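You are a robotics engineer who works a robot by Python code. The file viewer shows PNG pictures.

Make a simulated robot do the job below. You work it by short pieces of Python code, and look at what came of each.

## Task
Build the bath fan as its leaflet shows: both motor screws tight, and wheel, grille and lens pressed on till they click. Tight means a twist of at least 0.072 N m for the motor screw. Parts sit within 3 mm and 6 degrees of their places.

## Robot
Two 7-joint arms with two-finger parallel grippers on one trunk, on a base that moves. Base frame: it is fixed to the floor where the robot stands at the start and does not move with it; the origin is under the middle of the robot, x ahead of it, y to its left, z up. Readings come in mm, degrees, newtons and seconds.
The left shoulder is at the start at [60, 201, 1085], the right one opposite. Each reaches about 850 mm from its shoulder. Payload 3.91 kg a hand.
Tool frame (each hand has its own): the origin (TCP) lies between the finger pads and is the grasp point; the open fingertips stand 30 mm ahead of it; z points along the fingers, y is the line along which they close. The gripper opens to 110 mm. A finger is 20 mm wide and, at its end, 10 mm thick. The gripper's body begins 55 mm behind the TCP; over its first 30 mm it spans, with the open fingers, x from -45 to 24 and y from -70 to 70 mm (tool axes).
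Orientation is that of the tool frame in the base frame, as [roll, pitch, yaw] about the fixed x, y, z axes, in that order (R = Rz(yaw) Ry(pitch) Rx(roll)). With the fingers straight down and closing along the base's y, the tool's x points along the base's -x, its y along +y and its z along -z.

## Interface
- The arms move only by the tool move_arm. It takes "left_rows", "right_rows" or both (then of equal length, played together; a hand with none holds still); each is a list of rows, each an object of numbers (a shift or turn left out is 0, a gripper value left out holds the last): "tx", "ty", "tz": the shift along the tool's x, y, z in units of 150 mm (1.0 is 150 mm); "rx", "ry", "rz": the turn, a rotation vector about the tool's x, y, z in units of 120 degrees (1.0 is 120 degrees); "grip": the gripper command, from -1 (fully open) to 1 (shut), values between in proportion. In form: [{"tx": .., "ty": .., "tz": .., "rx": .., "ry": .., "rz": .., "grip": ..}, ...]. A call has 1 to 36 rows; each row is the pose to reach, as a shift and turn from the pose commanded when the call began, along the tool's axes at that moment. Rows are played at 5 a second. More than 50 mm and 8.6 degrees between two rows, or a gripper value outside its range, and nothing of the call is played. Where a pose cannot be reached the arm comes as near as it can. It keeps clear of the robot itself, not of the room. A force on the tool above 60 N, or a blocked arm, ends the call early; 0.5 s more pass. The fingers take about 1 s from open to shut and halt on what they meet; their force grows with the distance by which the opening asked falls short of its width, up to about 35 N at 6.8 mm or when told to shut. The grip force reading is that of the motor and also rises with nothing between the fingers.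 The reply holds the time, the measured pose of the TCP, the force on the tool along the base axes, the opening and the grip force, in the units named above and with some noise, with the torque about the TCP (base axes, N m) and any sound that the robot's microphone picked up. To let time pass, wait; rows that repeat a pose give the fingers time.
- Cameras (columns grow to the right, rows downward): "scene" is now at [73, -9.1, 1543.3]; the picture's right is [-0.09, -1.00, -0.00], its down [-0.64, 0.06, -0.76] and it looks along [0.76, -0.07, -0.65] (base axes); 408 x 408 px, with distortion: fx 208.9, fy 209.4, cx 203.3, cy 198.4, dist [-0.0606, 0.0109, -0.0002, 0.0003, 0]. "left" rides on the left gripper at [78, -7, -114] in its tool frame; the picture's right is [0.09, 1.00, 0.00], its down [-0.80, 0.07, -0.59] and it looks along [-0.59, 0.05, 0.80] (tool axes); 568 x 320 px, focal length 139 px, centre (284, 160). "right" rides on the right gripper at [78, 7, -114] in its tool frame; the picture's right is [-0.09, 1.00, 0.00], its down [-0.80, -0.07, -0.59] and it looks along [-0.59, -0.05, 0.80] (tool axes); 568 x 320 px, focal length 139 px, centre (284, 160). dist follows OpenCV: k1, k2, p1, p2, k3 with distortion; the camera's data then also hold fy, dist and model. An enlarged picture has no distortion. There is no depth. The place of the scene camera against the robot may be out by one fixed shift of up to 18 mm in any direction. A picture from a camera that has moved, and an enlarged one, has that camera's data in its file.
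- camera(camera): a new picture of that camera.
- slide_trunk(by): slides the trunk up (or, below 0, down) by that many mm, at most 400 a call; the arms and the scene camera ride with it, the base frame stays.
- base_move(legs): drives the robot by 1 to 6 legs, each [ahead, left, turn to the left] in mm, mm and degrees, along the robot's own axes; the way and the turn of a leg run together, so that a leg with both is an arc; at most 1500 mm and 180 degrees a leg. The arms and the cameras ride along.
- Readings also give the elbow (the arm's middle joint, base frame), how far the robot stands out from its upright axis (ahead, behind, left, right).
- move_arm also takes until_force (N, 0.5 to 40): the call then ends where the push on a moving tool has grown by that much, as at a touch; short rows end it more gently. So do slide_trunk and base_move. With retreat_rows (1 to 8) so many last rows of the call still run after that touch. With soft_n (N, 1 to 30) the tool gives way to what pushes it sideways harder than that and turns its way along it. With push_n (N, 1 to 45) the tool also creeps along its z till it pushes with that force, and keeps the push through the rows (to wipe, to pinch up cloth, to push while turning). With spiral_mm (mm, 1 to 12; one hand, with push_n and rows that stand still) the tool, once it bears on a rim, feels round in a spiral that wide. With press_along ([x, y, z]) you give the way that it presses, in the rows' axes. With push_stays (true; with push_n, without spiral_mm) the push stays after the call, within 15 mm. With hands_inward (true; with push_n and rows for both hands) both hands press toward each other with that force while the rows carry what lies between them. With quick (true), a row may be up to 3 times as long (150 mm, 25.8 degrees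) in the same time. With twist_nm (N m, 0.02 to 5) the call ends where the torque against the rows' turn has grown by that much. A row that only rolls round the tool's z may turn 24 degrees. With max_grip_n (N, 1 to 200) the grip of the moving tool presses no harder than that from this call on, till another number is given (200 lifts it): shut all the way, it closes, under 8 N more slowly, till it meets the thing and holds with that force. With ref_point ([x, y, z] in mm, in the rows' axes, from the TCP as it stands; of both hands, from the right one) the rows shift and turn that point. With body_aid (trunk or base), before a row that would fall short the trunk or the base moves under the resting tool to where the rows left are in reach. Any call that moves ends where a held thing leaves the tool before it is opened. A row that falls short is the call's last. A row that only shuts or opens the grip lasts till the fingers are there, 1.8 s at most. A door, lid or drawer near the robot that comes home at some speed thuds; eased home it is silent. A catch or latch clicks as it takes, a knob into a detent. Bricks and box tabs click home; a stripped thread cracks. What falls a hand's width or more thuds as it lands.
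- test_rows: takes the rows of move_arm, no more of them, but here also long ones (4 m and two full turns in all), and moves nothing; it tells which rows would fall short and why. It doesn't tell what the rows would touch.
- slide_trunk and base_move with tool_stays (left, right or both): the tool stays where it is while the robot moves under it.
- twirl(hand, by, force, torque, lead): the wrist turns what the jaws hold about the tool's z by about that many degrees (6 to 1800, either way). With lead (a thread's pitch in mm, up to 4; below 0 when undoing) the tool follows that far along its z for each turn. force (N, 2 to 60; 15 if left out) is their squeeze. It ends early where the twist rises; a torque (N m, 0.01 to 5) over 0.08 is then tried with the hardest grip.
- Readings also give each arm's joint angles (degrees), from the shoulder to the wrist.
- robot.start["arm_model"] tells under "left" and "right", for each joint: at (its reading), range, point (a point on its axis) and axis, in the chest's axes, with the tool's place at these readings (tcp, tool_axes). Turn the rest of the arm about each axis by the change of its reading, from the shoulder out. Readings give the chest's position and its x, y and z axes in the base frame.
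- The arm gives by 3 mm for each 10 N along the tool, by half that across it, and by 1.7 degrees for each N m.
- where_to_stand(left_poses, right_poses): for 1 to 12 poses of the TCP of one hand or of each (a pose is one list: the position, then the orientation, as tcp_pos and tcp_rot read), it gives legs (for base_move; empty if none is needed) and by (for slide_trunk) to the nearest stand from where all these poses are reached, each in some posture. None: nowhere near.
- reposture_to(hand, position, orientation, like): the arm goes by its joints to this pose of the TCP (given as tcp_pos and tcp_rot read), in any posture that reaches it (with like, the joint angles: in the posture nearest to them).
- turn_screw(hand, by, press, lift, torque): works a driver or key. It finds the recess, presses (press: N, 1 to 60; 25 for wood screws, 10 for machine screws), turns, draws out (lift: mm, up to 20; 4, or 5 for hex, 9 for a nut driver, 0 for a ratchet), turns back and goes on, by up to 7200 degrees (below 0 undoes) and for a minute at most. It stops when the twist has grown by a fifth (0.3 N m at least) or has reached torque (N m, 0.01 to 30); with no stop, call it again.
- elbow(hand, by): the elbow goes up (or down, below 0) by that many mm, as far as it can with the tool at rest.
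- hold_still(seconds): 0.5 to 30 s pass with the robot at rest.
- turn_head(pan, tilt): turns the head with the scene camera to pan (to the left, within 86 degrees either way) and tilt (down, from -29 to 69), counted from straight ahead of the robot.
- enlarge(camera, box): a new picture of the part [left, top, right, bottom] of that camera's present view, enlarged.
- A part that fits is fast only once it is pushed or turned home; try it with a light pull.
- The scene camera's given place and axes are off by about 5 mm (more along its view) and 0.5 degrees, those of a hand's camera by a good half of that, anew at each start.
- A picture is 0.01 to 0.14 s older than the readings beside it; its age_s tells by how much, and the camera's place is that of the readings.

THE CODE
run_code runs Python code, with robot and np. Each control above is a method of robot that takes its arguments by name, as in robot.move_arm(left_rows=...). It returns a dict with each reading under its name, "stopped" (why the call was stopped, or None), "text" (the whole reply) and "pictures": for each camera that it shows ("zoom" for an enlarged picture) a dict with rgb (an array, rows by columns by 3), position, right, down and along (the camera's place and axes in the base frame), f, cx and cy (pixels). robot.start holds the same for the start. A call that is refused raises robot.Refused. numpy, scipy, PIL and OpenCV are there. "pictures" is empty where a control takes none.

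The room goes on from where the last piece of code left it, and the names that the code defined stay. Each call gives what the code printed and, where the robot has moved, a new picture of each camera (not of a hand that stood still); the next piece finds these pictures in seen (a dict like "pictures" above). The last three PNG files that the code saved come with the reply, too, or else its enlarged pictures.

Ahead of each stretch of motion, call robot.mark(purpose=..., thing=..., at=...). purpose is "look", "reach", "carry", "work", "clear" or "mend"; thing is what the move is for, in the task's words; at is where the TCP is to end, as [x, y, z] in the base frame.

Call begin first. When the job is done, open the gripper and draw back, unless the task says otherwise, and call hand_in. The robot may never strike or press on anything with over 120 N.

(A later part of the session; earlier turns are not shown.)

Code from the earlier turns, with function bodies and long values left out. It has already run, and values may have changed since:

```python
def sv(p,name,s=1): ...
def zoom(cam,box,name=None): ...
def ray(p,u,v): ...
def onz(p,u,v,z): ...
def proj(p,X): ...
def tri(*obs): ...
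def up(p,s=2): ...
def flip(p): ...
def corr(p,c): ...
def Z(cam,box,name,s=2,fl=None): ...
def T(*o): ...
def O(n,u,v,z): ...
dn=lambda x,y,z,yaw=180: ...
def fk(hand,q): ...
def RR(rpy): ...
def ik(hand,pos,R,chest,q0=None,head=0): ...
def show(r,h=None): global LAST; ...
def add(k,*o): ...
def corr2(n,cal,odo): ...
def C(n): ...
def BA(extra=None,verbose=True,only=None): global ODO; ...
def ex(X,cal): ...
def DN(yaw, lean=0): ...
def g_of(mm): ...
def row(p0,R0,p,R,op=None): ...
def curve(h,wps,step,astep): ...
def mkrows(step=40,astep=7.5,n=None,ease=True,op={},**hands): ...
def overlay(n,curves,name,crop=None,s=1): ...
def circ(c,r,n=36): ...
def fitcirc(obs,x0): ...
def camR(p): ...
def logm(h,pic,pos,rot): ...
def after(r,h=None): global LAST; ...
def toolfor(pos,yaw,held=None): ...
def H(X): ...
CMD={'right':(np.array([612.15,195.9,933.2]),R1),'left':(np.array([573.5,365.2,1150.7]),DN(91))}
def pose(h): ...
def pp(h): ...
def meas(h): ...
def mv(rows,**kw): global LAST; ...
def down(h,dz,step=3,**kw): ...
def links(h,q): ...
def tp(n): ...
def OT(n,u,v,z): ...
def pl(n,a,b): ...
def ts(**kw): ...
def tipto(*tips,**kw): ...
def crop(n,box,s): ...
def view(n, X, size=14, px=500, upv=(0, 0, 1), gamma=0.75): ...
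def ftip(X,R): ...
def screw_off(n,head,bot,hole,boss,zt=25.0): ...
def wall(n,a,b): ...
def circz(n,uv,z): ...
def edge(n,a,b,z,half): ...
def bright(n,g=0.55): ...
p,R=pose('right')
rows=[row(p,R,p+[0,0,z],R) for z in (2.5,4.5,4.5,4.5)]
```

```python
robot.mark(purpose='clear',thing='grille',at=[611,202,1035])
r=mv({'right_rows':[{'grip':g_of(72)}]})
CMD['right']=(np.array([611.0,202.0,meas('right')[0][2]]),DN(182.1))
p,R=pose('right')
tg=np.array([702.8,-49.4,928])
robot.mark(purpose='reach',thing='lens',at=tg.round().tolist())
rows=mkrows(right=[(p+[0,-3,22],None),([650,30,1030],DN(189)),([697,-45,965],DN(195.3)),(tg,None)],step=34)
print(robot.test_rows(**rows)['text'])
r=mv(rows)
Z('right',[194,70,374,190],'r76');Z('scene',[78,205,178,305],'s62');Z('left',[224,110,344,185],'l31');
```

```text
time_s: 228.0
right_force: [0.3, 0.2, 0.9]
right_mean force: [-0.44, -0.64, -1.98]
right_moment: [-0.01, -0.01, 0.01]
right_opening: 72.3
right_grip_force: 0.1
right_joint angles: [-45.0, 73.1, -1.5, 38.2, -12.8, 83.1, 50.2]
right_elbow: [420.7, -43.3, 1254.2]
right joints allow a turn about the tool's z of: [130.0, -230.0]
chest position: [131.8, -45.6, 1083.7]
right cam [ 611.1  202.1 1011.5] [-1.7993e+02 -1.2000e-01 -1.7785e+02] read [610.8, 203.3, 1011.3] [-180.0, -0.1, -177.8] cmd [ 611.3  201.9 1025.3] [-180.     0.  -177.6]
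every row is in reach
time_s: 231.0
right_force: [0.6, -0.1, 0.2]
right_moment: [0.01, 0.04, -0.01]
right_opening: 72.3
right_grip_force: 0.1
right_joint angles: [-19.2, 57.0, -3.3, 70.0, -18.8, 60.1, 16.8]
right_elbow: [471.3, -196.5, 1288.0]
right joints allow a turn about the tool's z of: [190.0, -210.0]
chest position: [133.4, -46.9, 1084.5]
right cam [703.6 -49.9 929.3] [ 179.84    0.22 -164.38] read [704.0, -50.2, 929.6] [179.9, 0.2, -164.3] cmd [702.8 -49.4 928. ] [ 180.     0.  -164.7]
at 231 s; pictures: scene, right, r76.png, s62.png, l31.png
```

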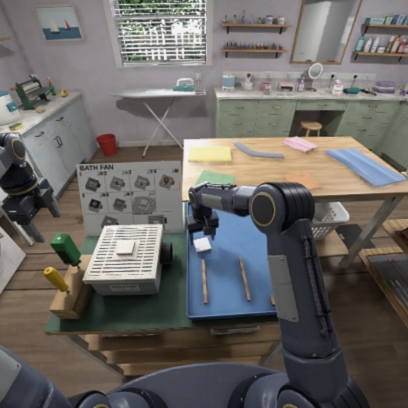

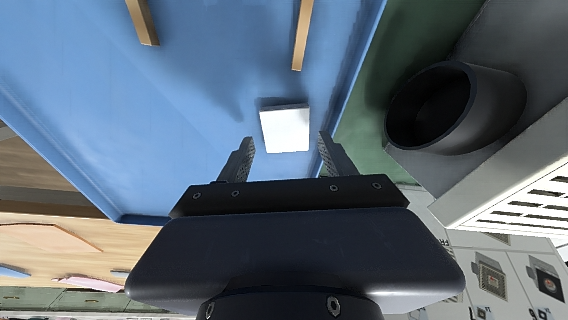

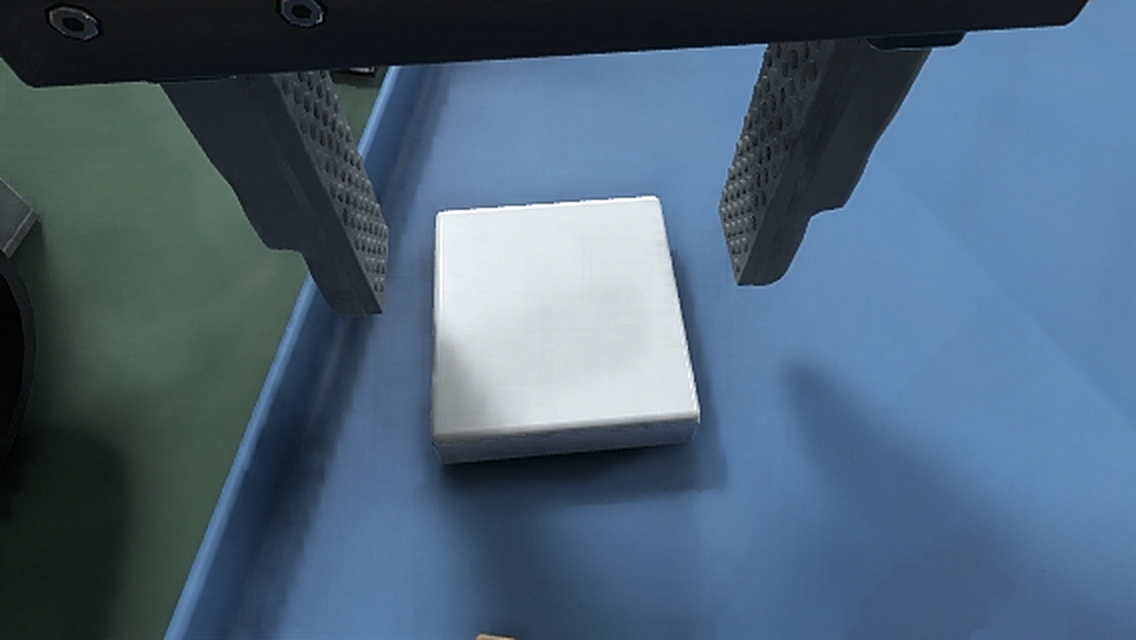

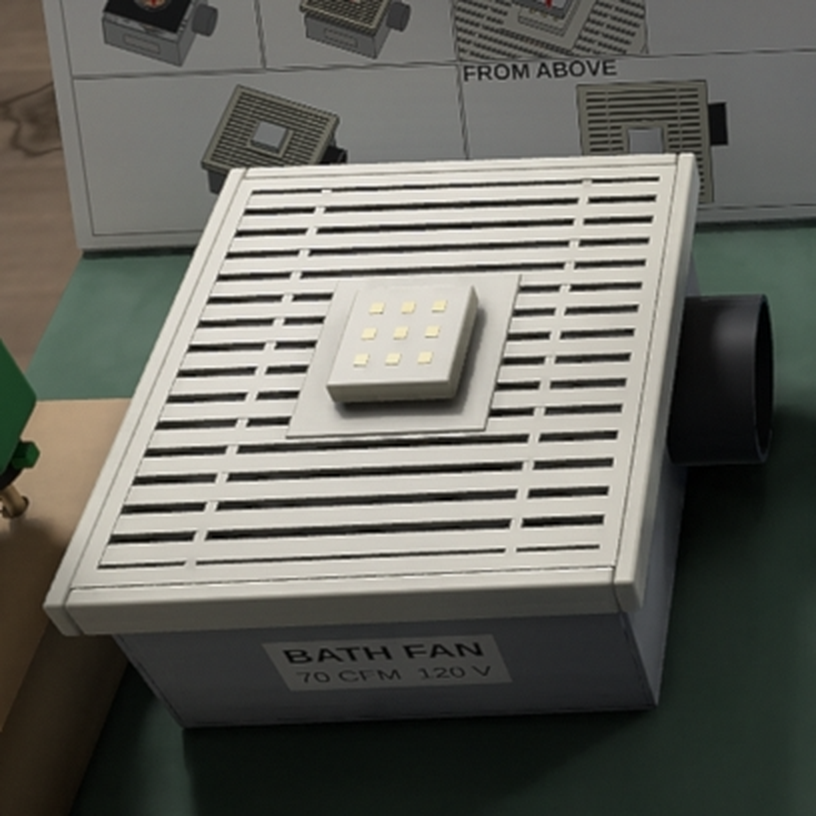

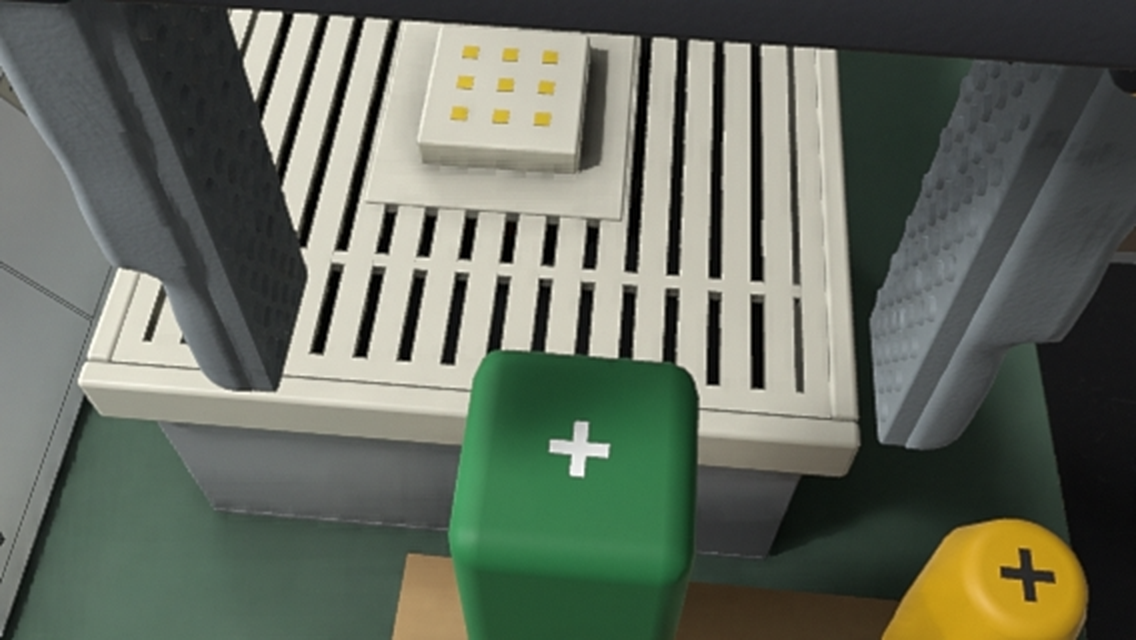

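```python
cs=np.array([OT('r76',u,v,49.3) for u,v in [(431,441),(702,417),(659,196),(436,211)]]);print(cs,cs.mean(0))
e=cs[0]+cs[1]-cs[2]-cs[3];f=cs[0]+cs[3]-cs[1]-cs[2];ang=(np.degrees(np.arctan2(e[1],e[0]))+np.degrees(np.arctan2(f[1],f[0]))-90)/2;print(ang)
print('led',T(('s62',400,332),('l31',506,85)))
p,R=pose('right');c=cs.mean(0)
GL=p+R@[c[0]-0.3,c[1]+0.4,0];GL[2]=p[2]-30.5
robot.mark(purpose='reach',thing='lens',at=GL.round().tolist())
r=mv(mkrows(right=[(GL+[0,0,16],R@RR([0,0,ang])),(GL,None)],step=14))
r=mv({'right_rows':[{'grip':1}]},max_grip_n=25)
Z('right',[194,70,374,190],'r77');
```

```text
[[ 30.64  28.96  49.3 ]
 [ 30.46 -28.95  49.3 ]
 [-26.55 -28.62  49.3 ]
 [-26.78  29.1   49.3 ]] [ 1.9425  0.1225 49.3   ]
-0.10527749157090938
led (array([609.9, 202.7, 991.4]), [0.5, 0.5])
time_s: 232.3
right_force: [0.8, -0.1, -0.1]
right_moment: [0.01, 0.01, -0.01]
right_opening: 72.3
right_grip_force: 0.0
right_joint angles: [-18.5, 59.5, -3.8, 71.3, -19.2, 56.3, 17.2]
right_elbow: [481.5, -194.8, 1275.2]
right joints allow a turn about the tool's z of: [190.0, -210.0]
chest position: [133.4, -46.9, 1084.5]
right cam [701.1 -49.3 898.6] [ 1.7990e+02  1.0000e-01 -1.6442e+02] read [701.5, -50.3, 898.3] [180.0, 0.1, -164.3] cmd [701.1 -49.3 897.5] [ 180.      0.   -164.59]
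time_s: 233.7
right_force: [-1.4, -0.1, 1.6]
right_mean force: [0.15, -0.14, 0.49]
right_moment: [0.01, -0.04, 0.0]
right_opening: 57.1
right_grip_force: 20.5
right_joint angles: [-18.5, 59.7, -3.7, 70.7, -19.1, 56.8, 17.1]
right_elbow: [478.3, -191.5, 1274.0]
right joints allow a turn about the tool's z of: [190.0, -210.0]
chest position: [133.3, -46.9, 1084.5]
right cam [702.4 -50.1 899.9] [ 1.8000e+02  1.0000e-02 -1.6437e+02] read [702.1, -49.3, 900.4] [180.0, 0.0, -164.4] cmd [701.1 -49.3 897.5] [ 180.      0.   -164.59]
at 234 s; pictures: scene, right, r77.png
```

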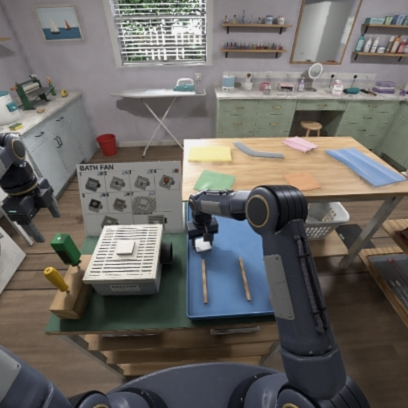

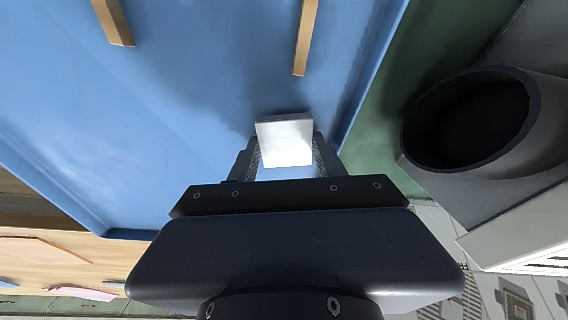

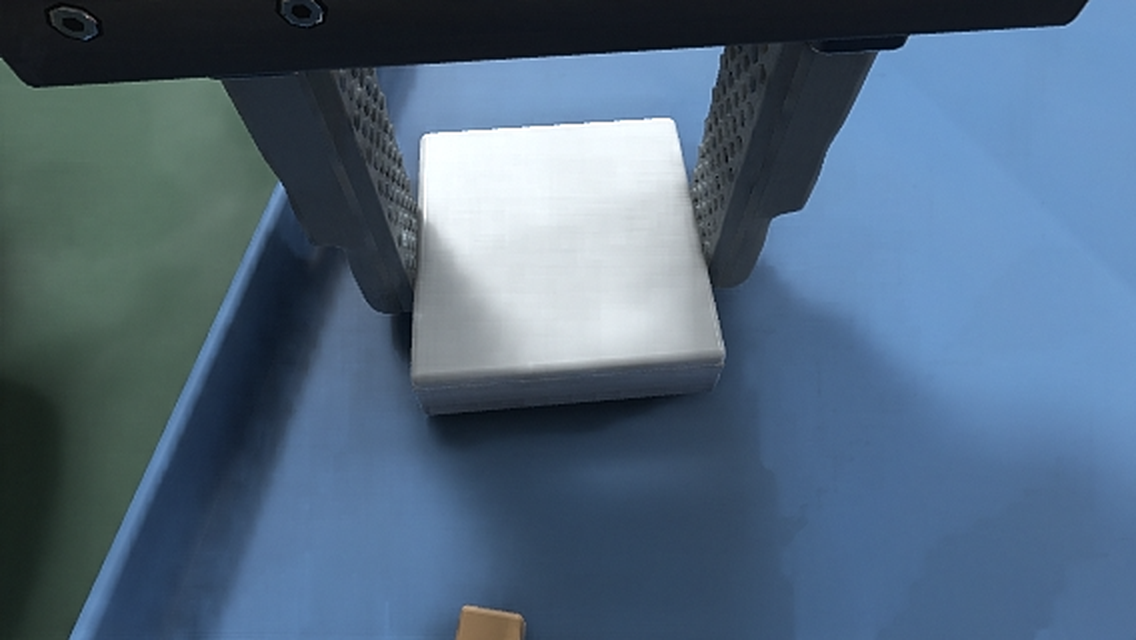

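```python
tg=np.array([610.2,202.2,1034.5])
robot.mark(purpose='carry',thing='lens',at=tg.round().tolist())
rows=mkrows(right=[(GL+[-1,0,35],None),([660,10,1030],DN(188)),([614,170,1052],DN(181.6)),(tg,None)],step=34)
print(robot.test_rows(**rows)['text'])
r=mv(rows)
Z('right',[194,70,374,190],'r78');Z('scene',[100,220,155,275],'s63');Z('left',[244,135,334,185],'l32');
```

```text
every row is in reach
time_s: 236.8
right_force: [-0.1, -0.6, 0.1]
right_moment: [0.0, 0.02, -0.01]
right_opening: 57.1
right_grip_force: 21.0
right_joint angles: [-45.9, 72.1, -2.8, 35.7, -11.4, 86.5, 49.8]
right_elbow: [415.3, -42.1, 1265.5]
right joints allow a turn about the tool's z of: [130.0, -230.0]
chest position: [131.9, -46.5, 1084.3]
right cam [ 609.7  201.5 1036.6] [-1.7998e+02 -6.0000e-02 -1.7814e+02] read [610.3, 202.7, 1035.8] [-179.9, 0.1, -178.1] cmd [ 610.2  202.2 1034.5] [ 180.     0.  -178.4]
at 237 s; pictures: scene, right, r78.png, s63.png, l32.png
```

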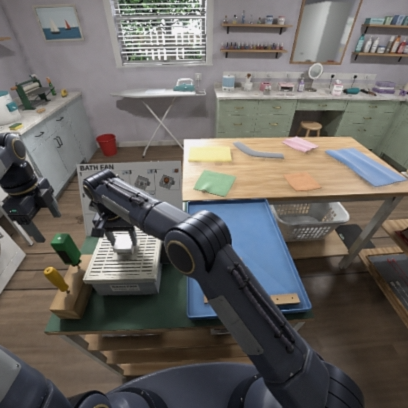

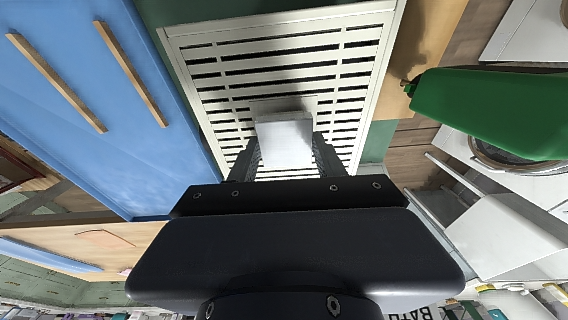

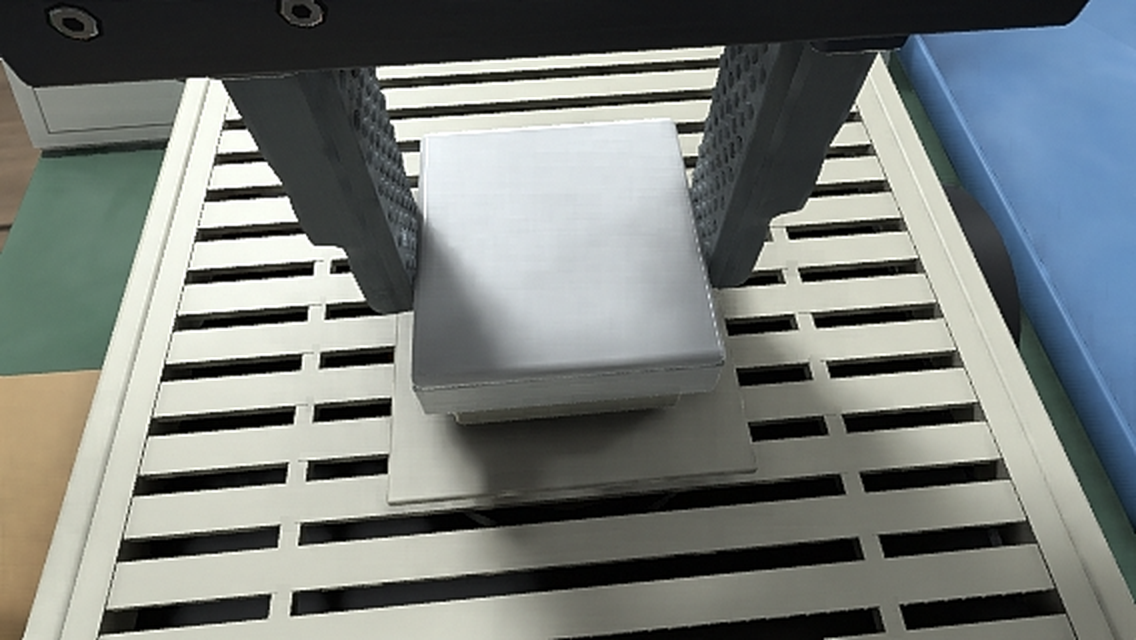

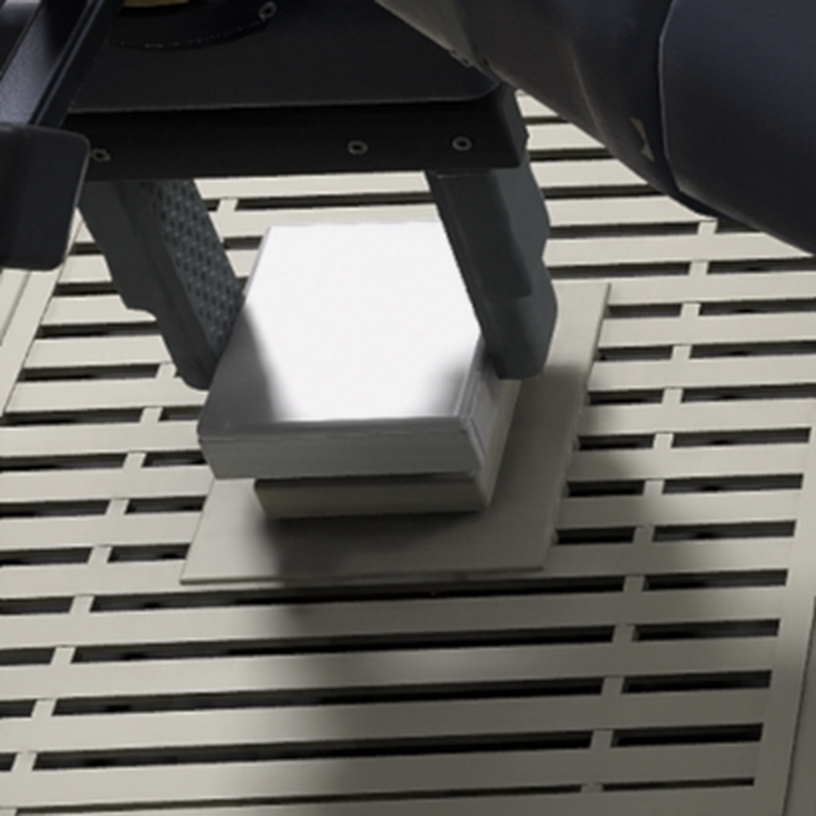

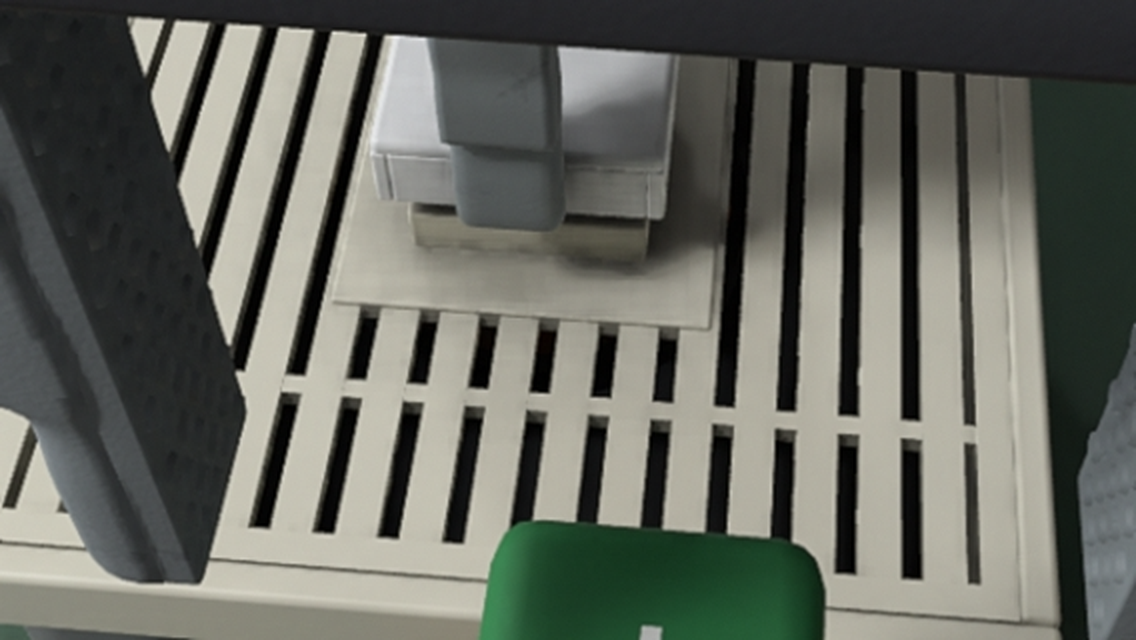

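```python
zl=1017;zp=979
print('tri',T(('s63',197,434),('l32',668,172)),T(('s63',180,581),('l32',709,328)))
print('right lens',edge('r78',(411,384),(726,358),zl,28.8),'pad',edge('r78',(386,503),(758,470),zp,39.7))
print('scene lens',edge('s63',(197,434),(471,428),zl,28.8),'pad',edge('s63',(180,581),(544,568),zp,39.7))
print('left lens',edge('l32',(369,153),(668,172),zl,28.8),'pad',edge('l32',(332,300),(709,328),zp,39.7))
```

```text
tri (array([ 580.2,  230.2, 1015.1]), [1.2, 1.2]) (array([569.1, 240.6, 977.8]), [0.3, 0.3])
right lens (array([ 609.6,  201. , 1017. ]), np.float64(1.91), np.float64(57.5)) pad (array([609.2, 200.9, 979. ]), np.float64(1.84), np.float64(80.0))
scene lens (array([ 609.3,  200.1, 1017. ]), np.float64(0.9), np.float64(58.7)) pad (array([609.6, 201.3, 979. ]), np.float64(1.76), np.float64(79.7))
left lens (array([ 609.2,  205. , 1017. ]), np.float64(2.25), np.float64(58.1)) pad (array([609.6, 203.2, 979. ]), np.float64(1.8), np.float64(79.0))
at 237 s; pictures: none, as the robot has not moved
```

```python
p,R=pose('right')
robot.mark(purpose='work',thing='lens',at=[610,202,1014])
r=mv(mkrows(right=[(p+[-0.3,0,-4],None),(p+[-0.3,0,-27],None)],step=2.5,ease=False),until_force=7)
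Z('right',[194,70,374,190],'r79');Z('scene',[100,220,155,275],'s64');Z('left',[244,135,334,185],'l33');
```

```text
time_s: 239.6
right_force: [0.5, -1.1, -0.6]
right_moment: [0.01, -0.05, 0.02]
right_opening: 57.1
right_grip_force: 21.1
right_joint angles: [-45.6, 72.6, -2.9, 38.4, -11.5, 83.2, 50.1]
right_elbow: [417.2, -45.0, 1256.6]
right joints allow a turn about the tool's z of: [130.0, -230.0]
chest position: [131.8, -46.6, 1084.2]
heard: snap
stopped in row 11 (right hand): the force on the tool changed by as much as was asked; the commanded pose now lies on the row's line, as far along as the tool got
right cam [ 609.5  202.7 1016. ] [ 1.7995e+02  1.0000e-02 -1.7817e+02] read [610.6, 202.2, 1015.6] [-179.9, 0.1, -178.2] cmd [ 609.9  202.2 1015.8] [ 180.     0.  -178.4]
at 240 s; pictures: scene, right, r79.png, s64.png, l33.png
```

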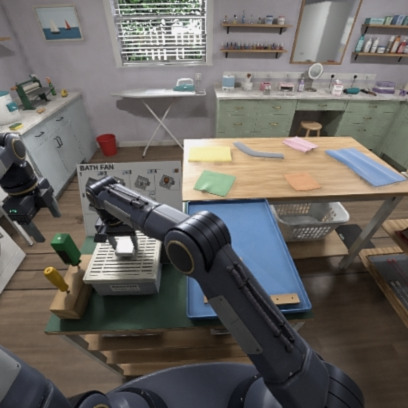

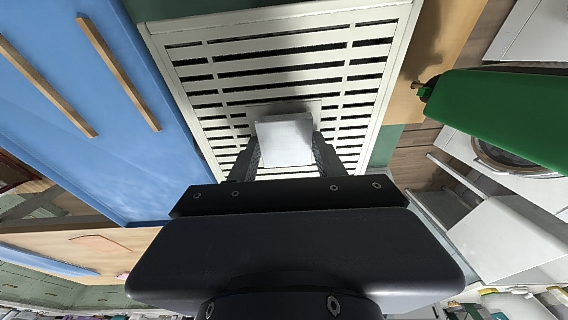

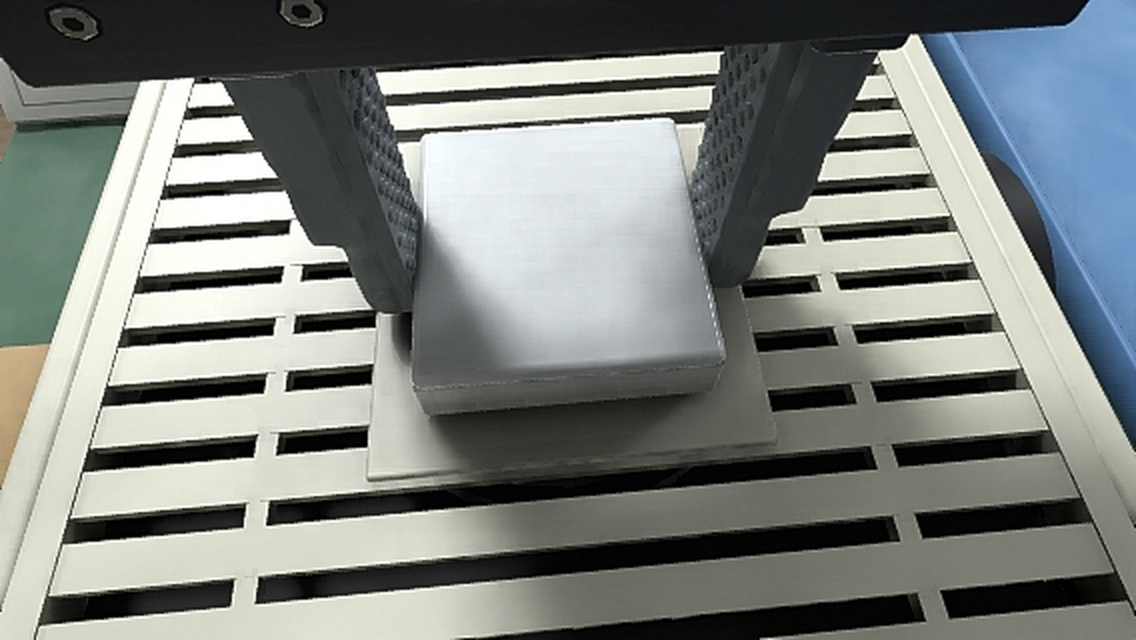

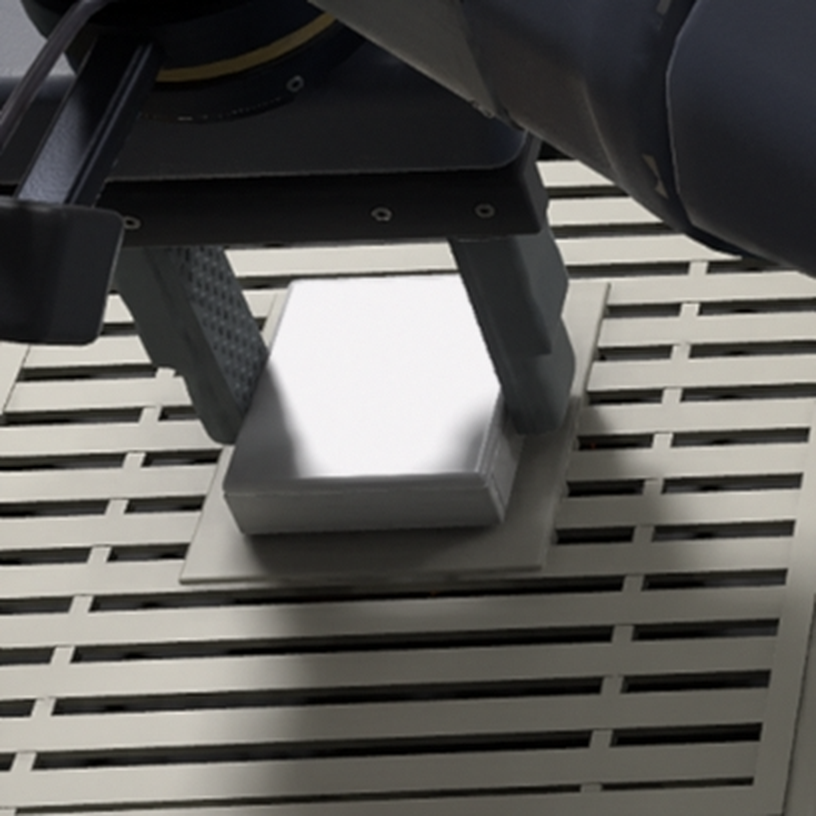

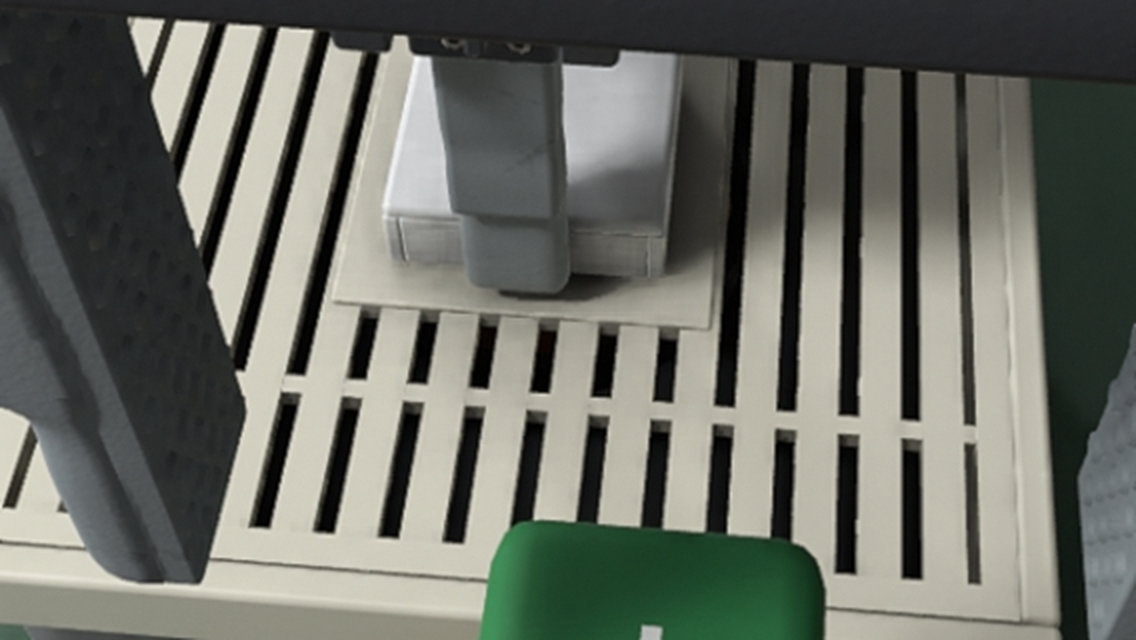

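```python
p,R=pose('right')
robot.mark(purpose='work',thing='lens',at=(p+[0,0,2]).round().tolist())
d=row(p,R,p+[0,0,1.8],R)
r=mv({'right_rows':[d,d,d]})
Z('left',[244,135,334,185],'l34');
```

```text
time_s: 240.2
right_force: [-1.2, -2.2, -3.3]
right_mean force: [-0.5, -1.13, -2.87]
right_moment: [0.01, -0.07, -0.02]
right_opening: 57.1
right_grip_force: 20.9
right_joint angles: [-45.6, 72.6, -2.9, 38.5, -11.5, 83.2, 50.1]
right_elbow: [417.4, -45.6, 1258.7]
right joints allow a turn about the tool's z of: [130.0, -230.0]
chest position: [132.0, -46.5, 1084.2]
right cam [ 609.5  202.8 1016. ] [ 179.95   -0.   -178.17] read [610.6, 202.2, 1015.6] [-179.9, 0.1, -178.2] cmd [ 609.9  202.2 1017.6] [ 180.     0.  -178.4]
at 240 s; pictures: scene, l34.png
```

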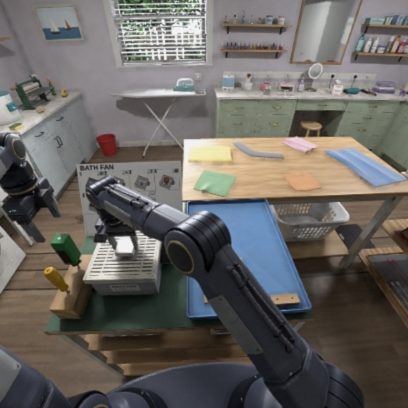

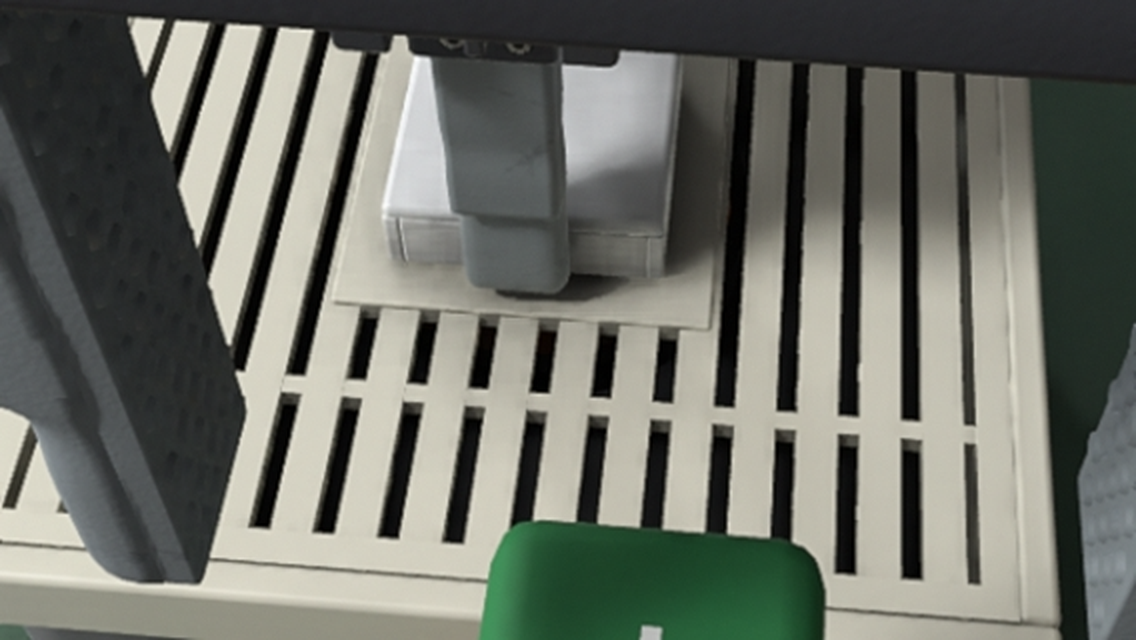

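```python
robot.mark(purpose='clear',thing='lens',at=[520,-170,1130])
r=mv({'right_rows':[{'grip':g_of(80)}]})
p,R=pose('right');pl,Rl=pose('left')
rows=mkrows(right=[(p+[-3,-6,30],None),([520,-170,1130],None)],left=[(pl+[-50,0,45],None)],op={'right':110,'left':110})
r=mv(rows)
Z('scene',[40,195,185,325],'s65');Z('left',[214,90,374,185],'l35');Z('right',[360,70,568,190],'r80');
```

```text
time_s: 241.0
right_force: [-0.2, -0.5, 0.7]
right_mean force: [-0.86, -0.93, -1.87]
right_moment: [0.0, -0.04, -0.01]
right_opening: 80.5
right_grip_force: 0.0
right_joint angles: [-45.7, 72.7, -2.9, 38.0, -11.5, 83.5, 50.1]
right_elbow: [416.1, -47.7, 1261.2]
right joints allow a turn about the tool's z of: [130.0, -230.0]
chest position: [131.9, -46.4, 1084.3]
right cam [ 608.7  203.1 1017.1] [-1.7998e+02  5.0000e-02 -1.7819e+02] read [611.1, 201.6, 1016.1] [-179.9, 0.1, -178.2] cmd [ 609.9  202.2 1017.6] [ 180.     0.  -178.4]
time_s: 244.6
left_force: [-0.1, 0.0, -0.1]
left_moment: [0.0, -0.01, -0.02]
left_opening: 109.9
left_grip_force: 0.0
left_joint angles: [5.3, 9.0, -3.9, 75.0, -20.5, 92.2, -103.6]
left_elbow: [221.0, 280.5, 1397.0]
right_force: [0.6, -0.3, 0.2]
right_moment: [0.02, 0.0, -0.03]
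right_opening: 110.2
right_grip_force: 0.0
right_joint angles: [-31.1, 9.1, -9.9, 102.6, -17.6, 76.5, 29.5]
right_elbow: [260.4, -326.6, 1407.4]
left joints allow a turn about the tool's z of: [70.0, -280.0]
right joints allow a turn about the tool's z of: [140.0, -200.0]
chest position: [132.1, -47.7, 1084.7]
left cam [ 518.1  368.5 1204.4] [-179.86   -1.39   91.62] read [519.0, 367.2, 1204.3] [180.0, -1.3, 91.7] cmd [ 517.2  367.1 1205.1] [179.95  -1.56  92.  ]
right cam [ 520.9 -169.  1128.3] [-1.7992e+02 -1.4000e-01 -1.7810e+02] read [520.4, -169.3, 1129.7] [-179.9, 0.0, -178.1] cmd [ 520. -170. 1130.] [ 180.     0.  -178.4]
at 245 s; pictures: scene, right, left, s65.png, l35.png, r80.png
```

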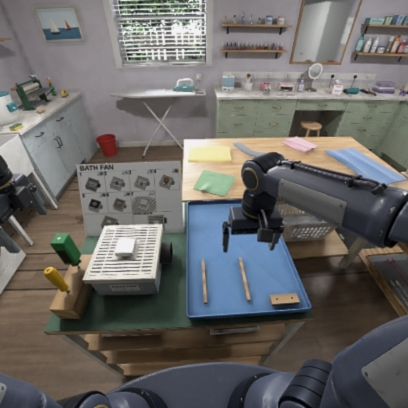

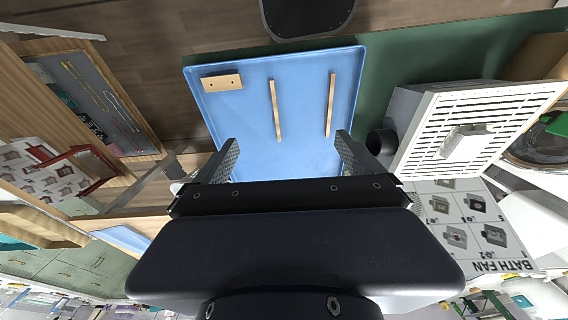

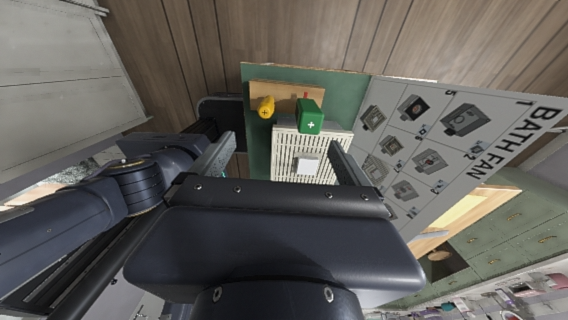

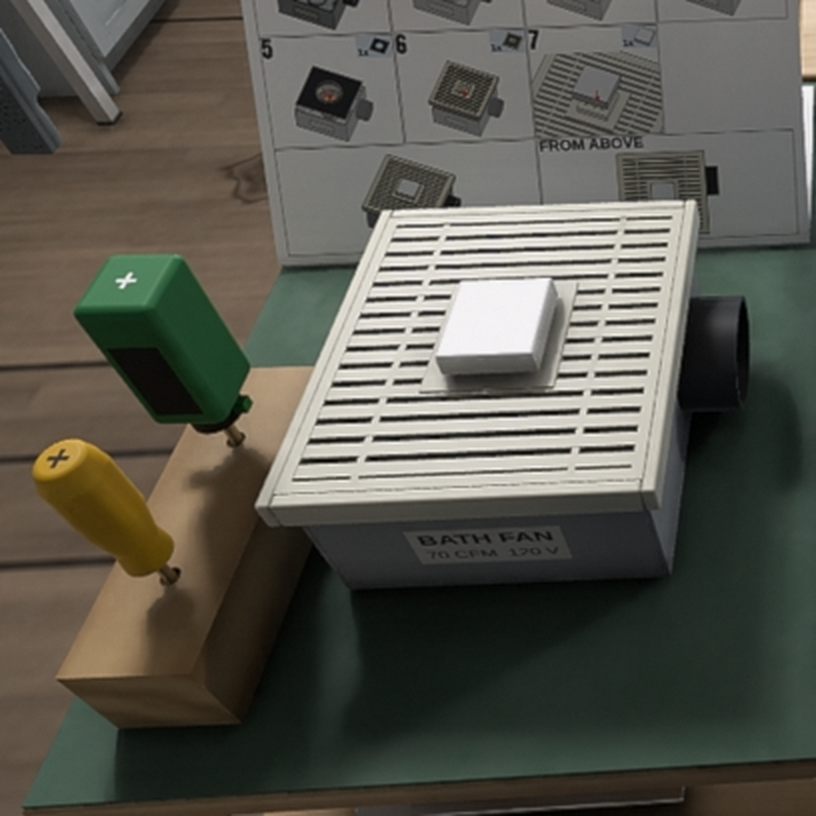

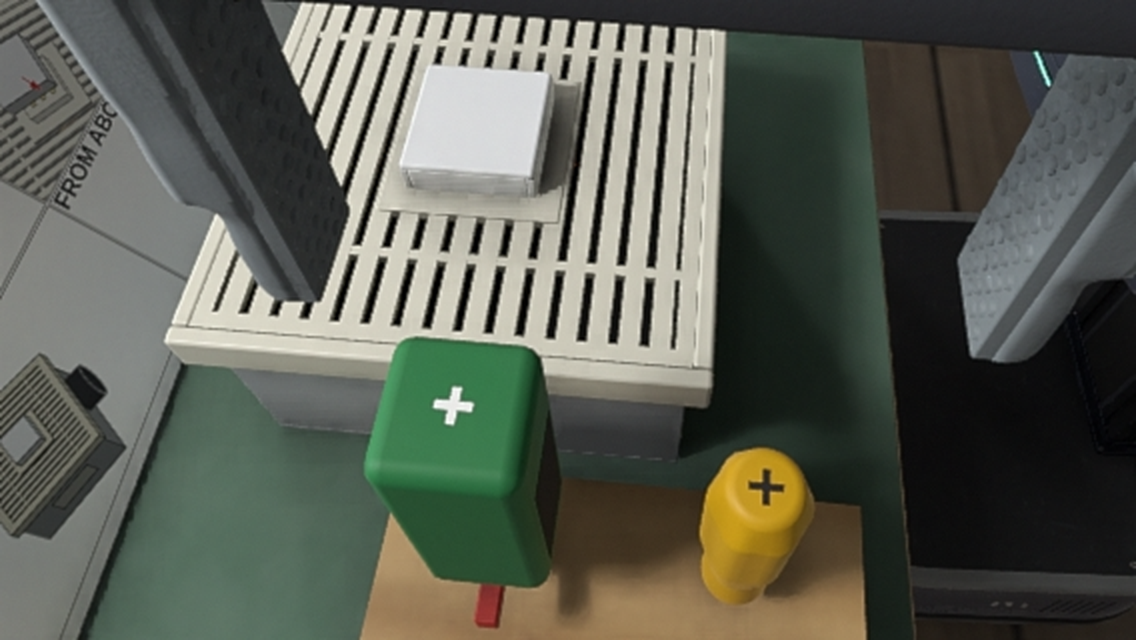

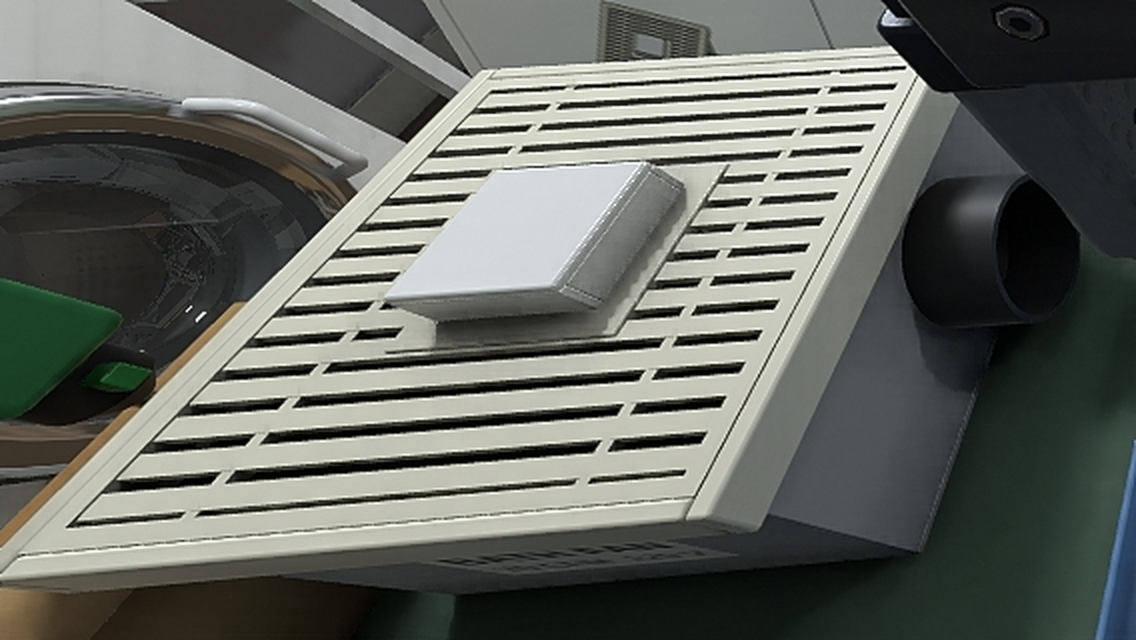

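Request:
hand_in()

```text
Handed in.
```

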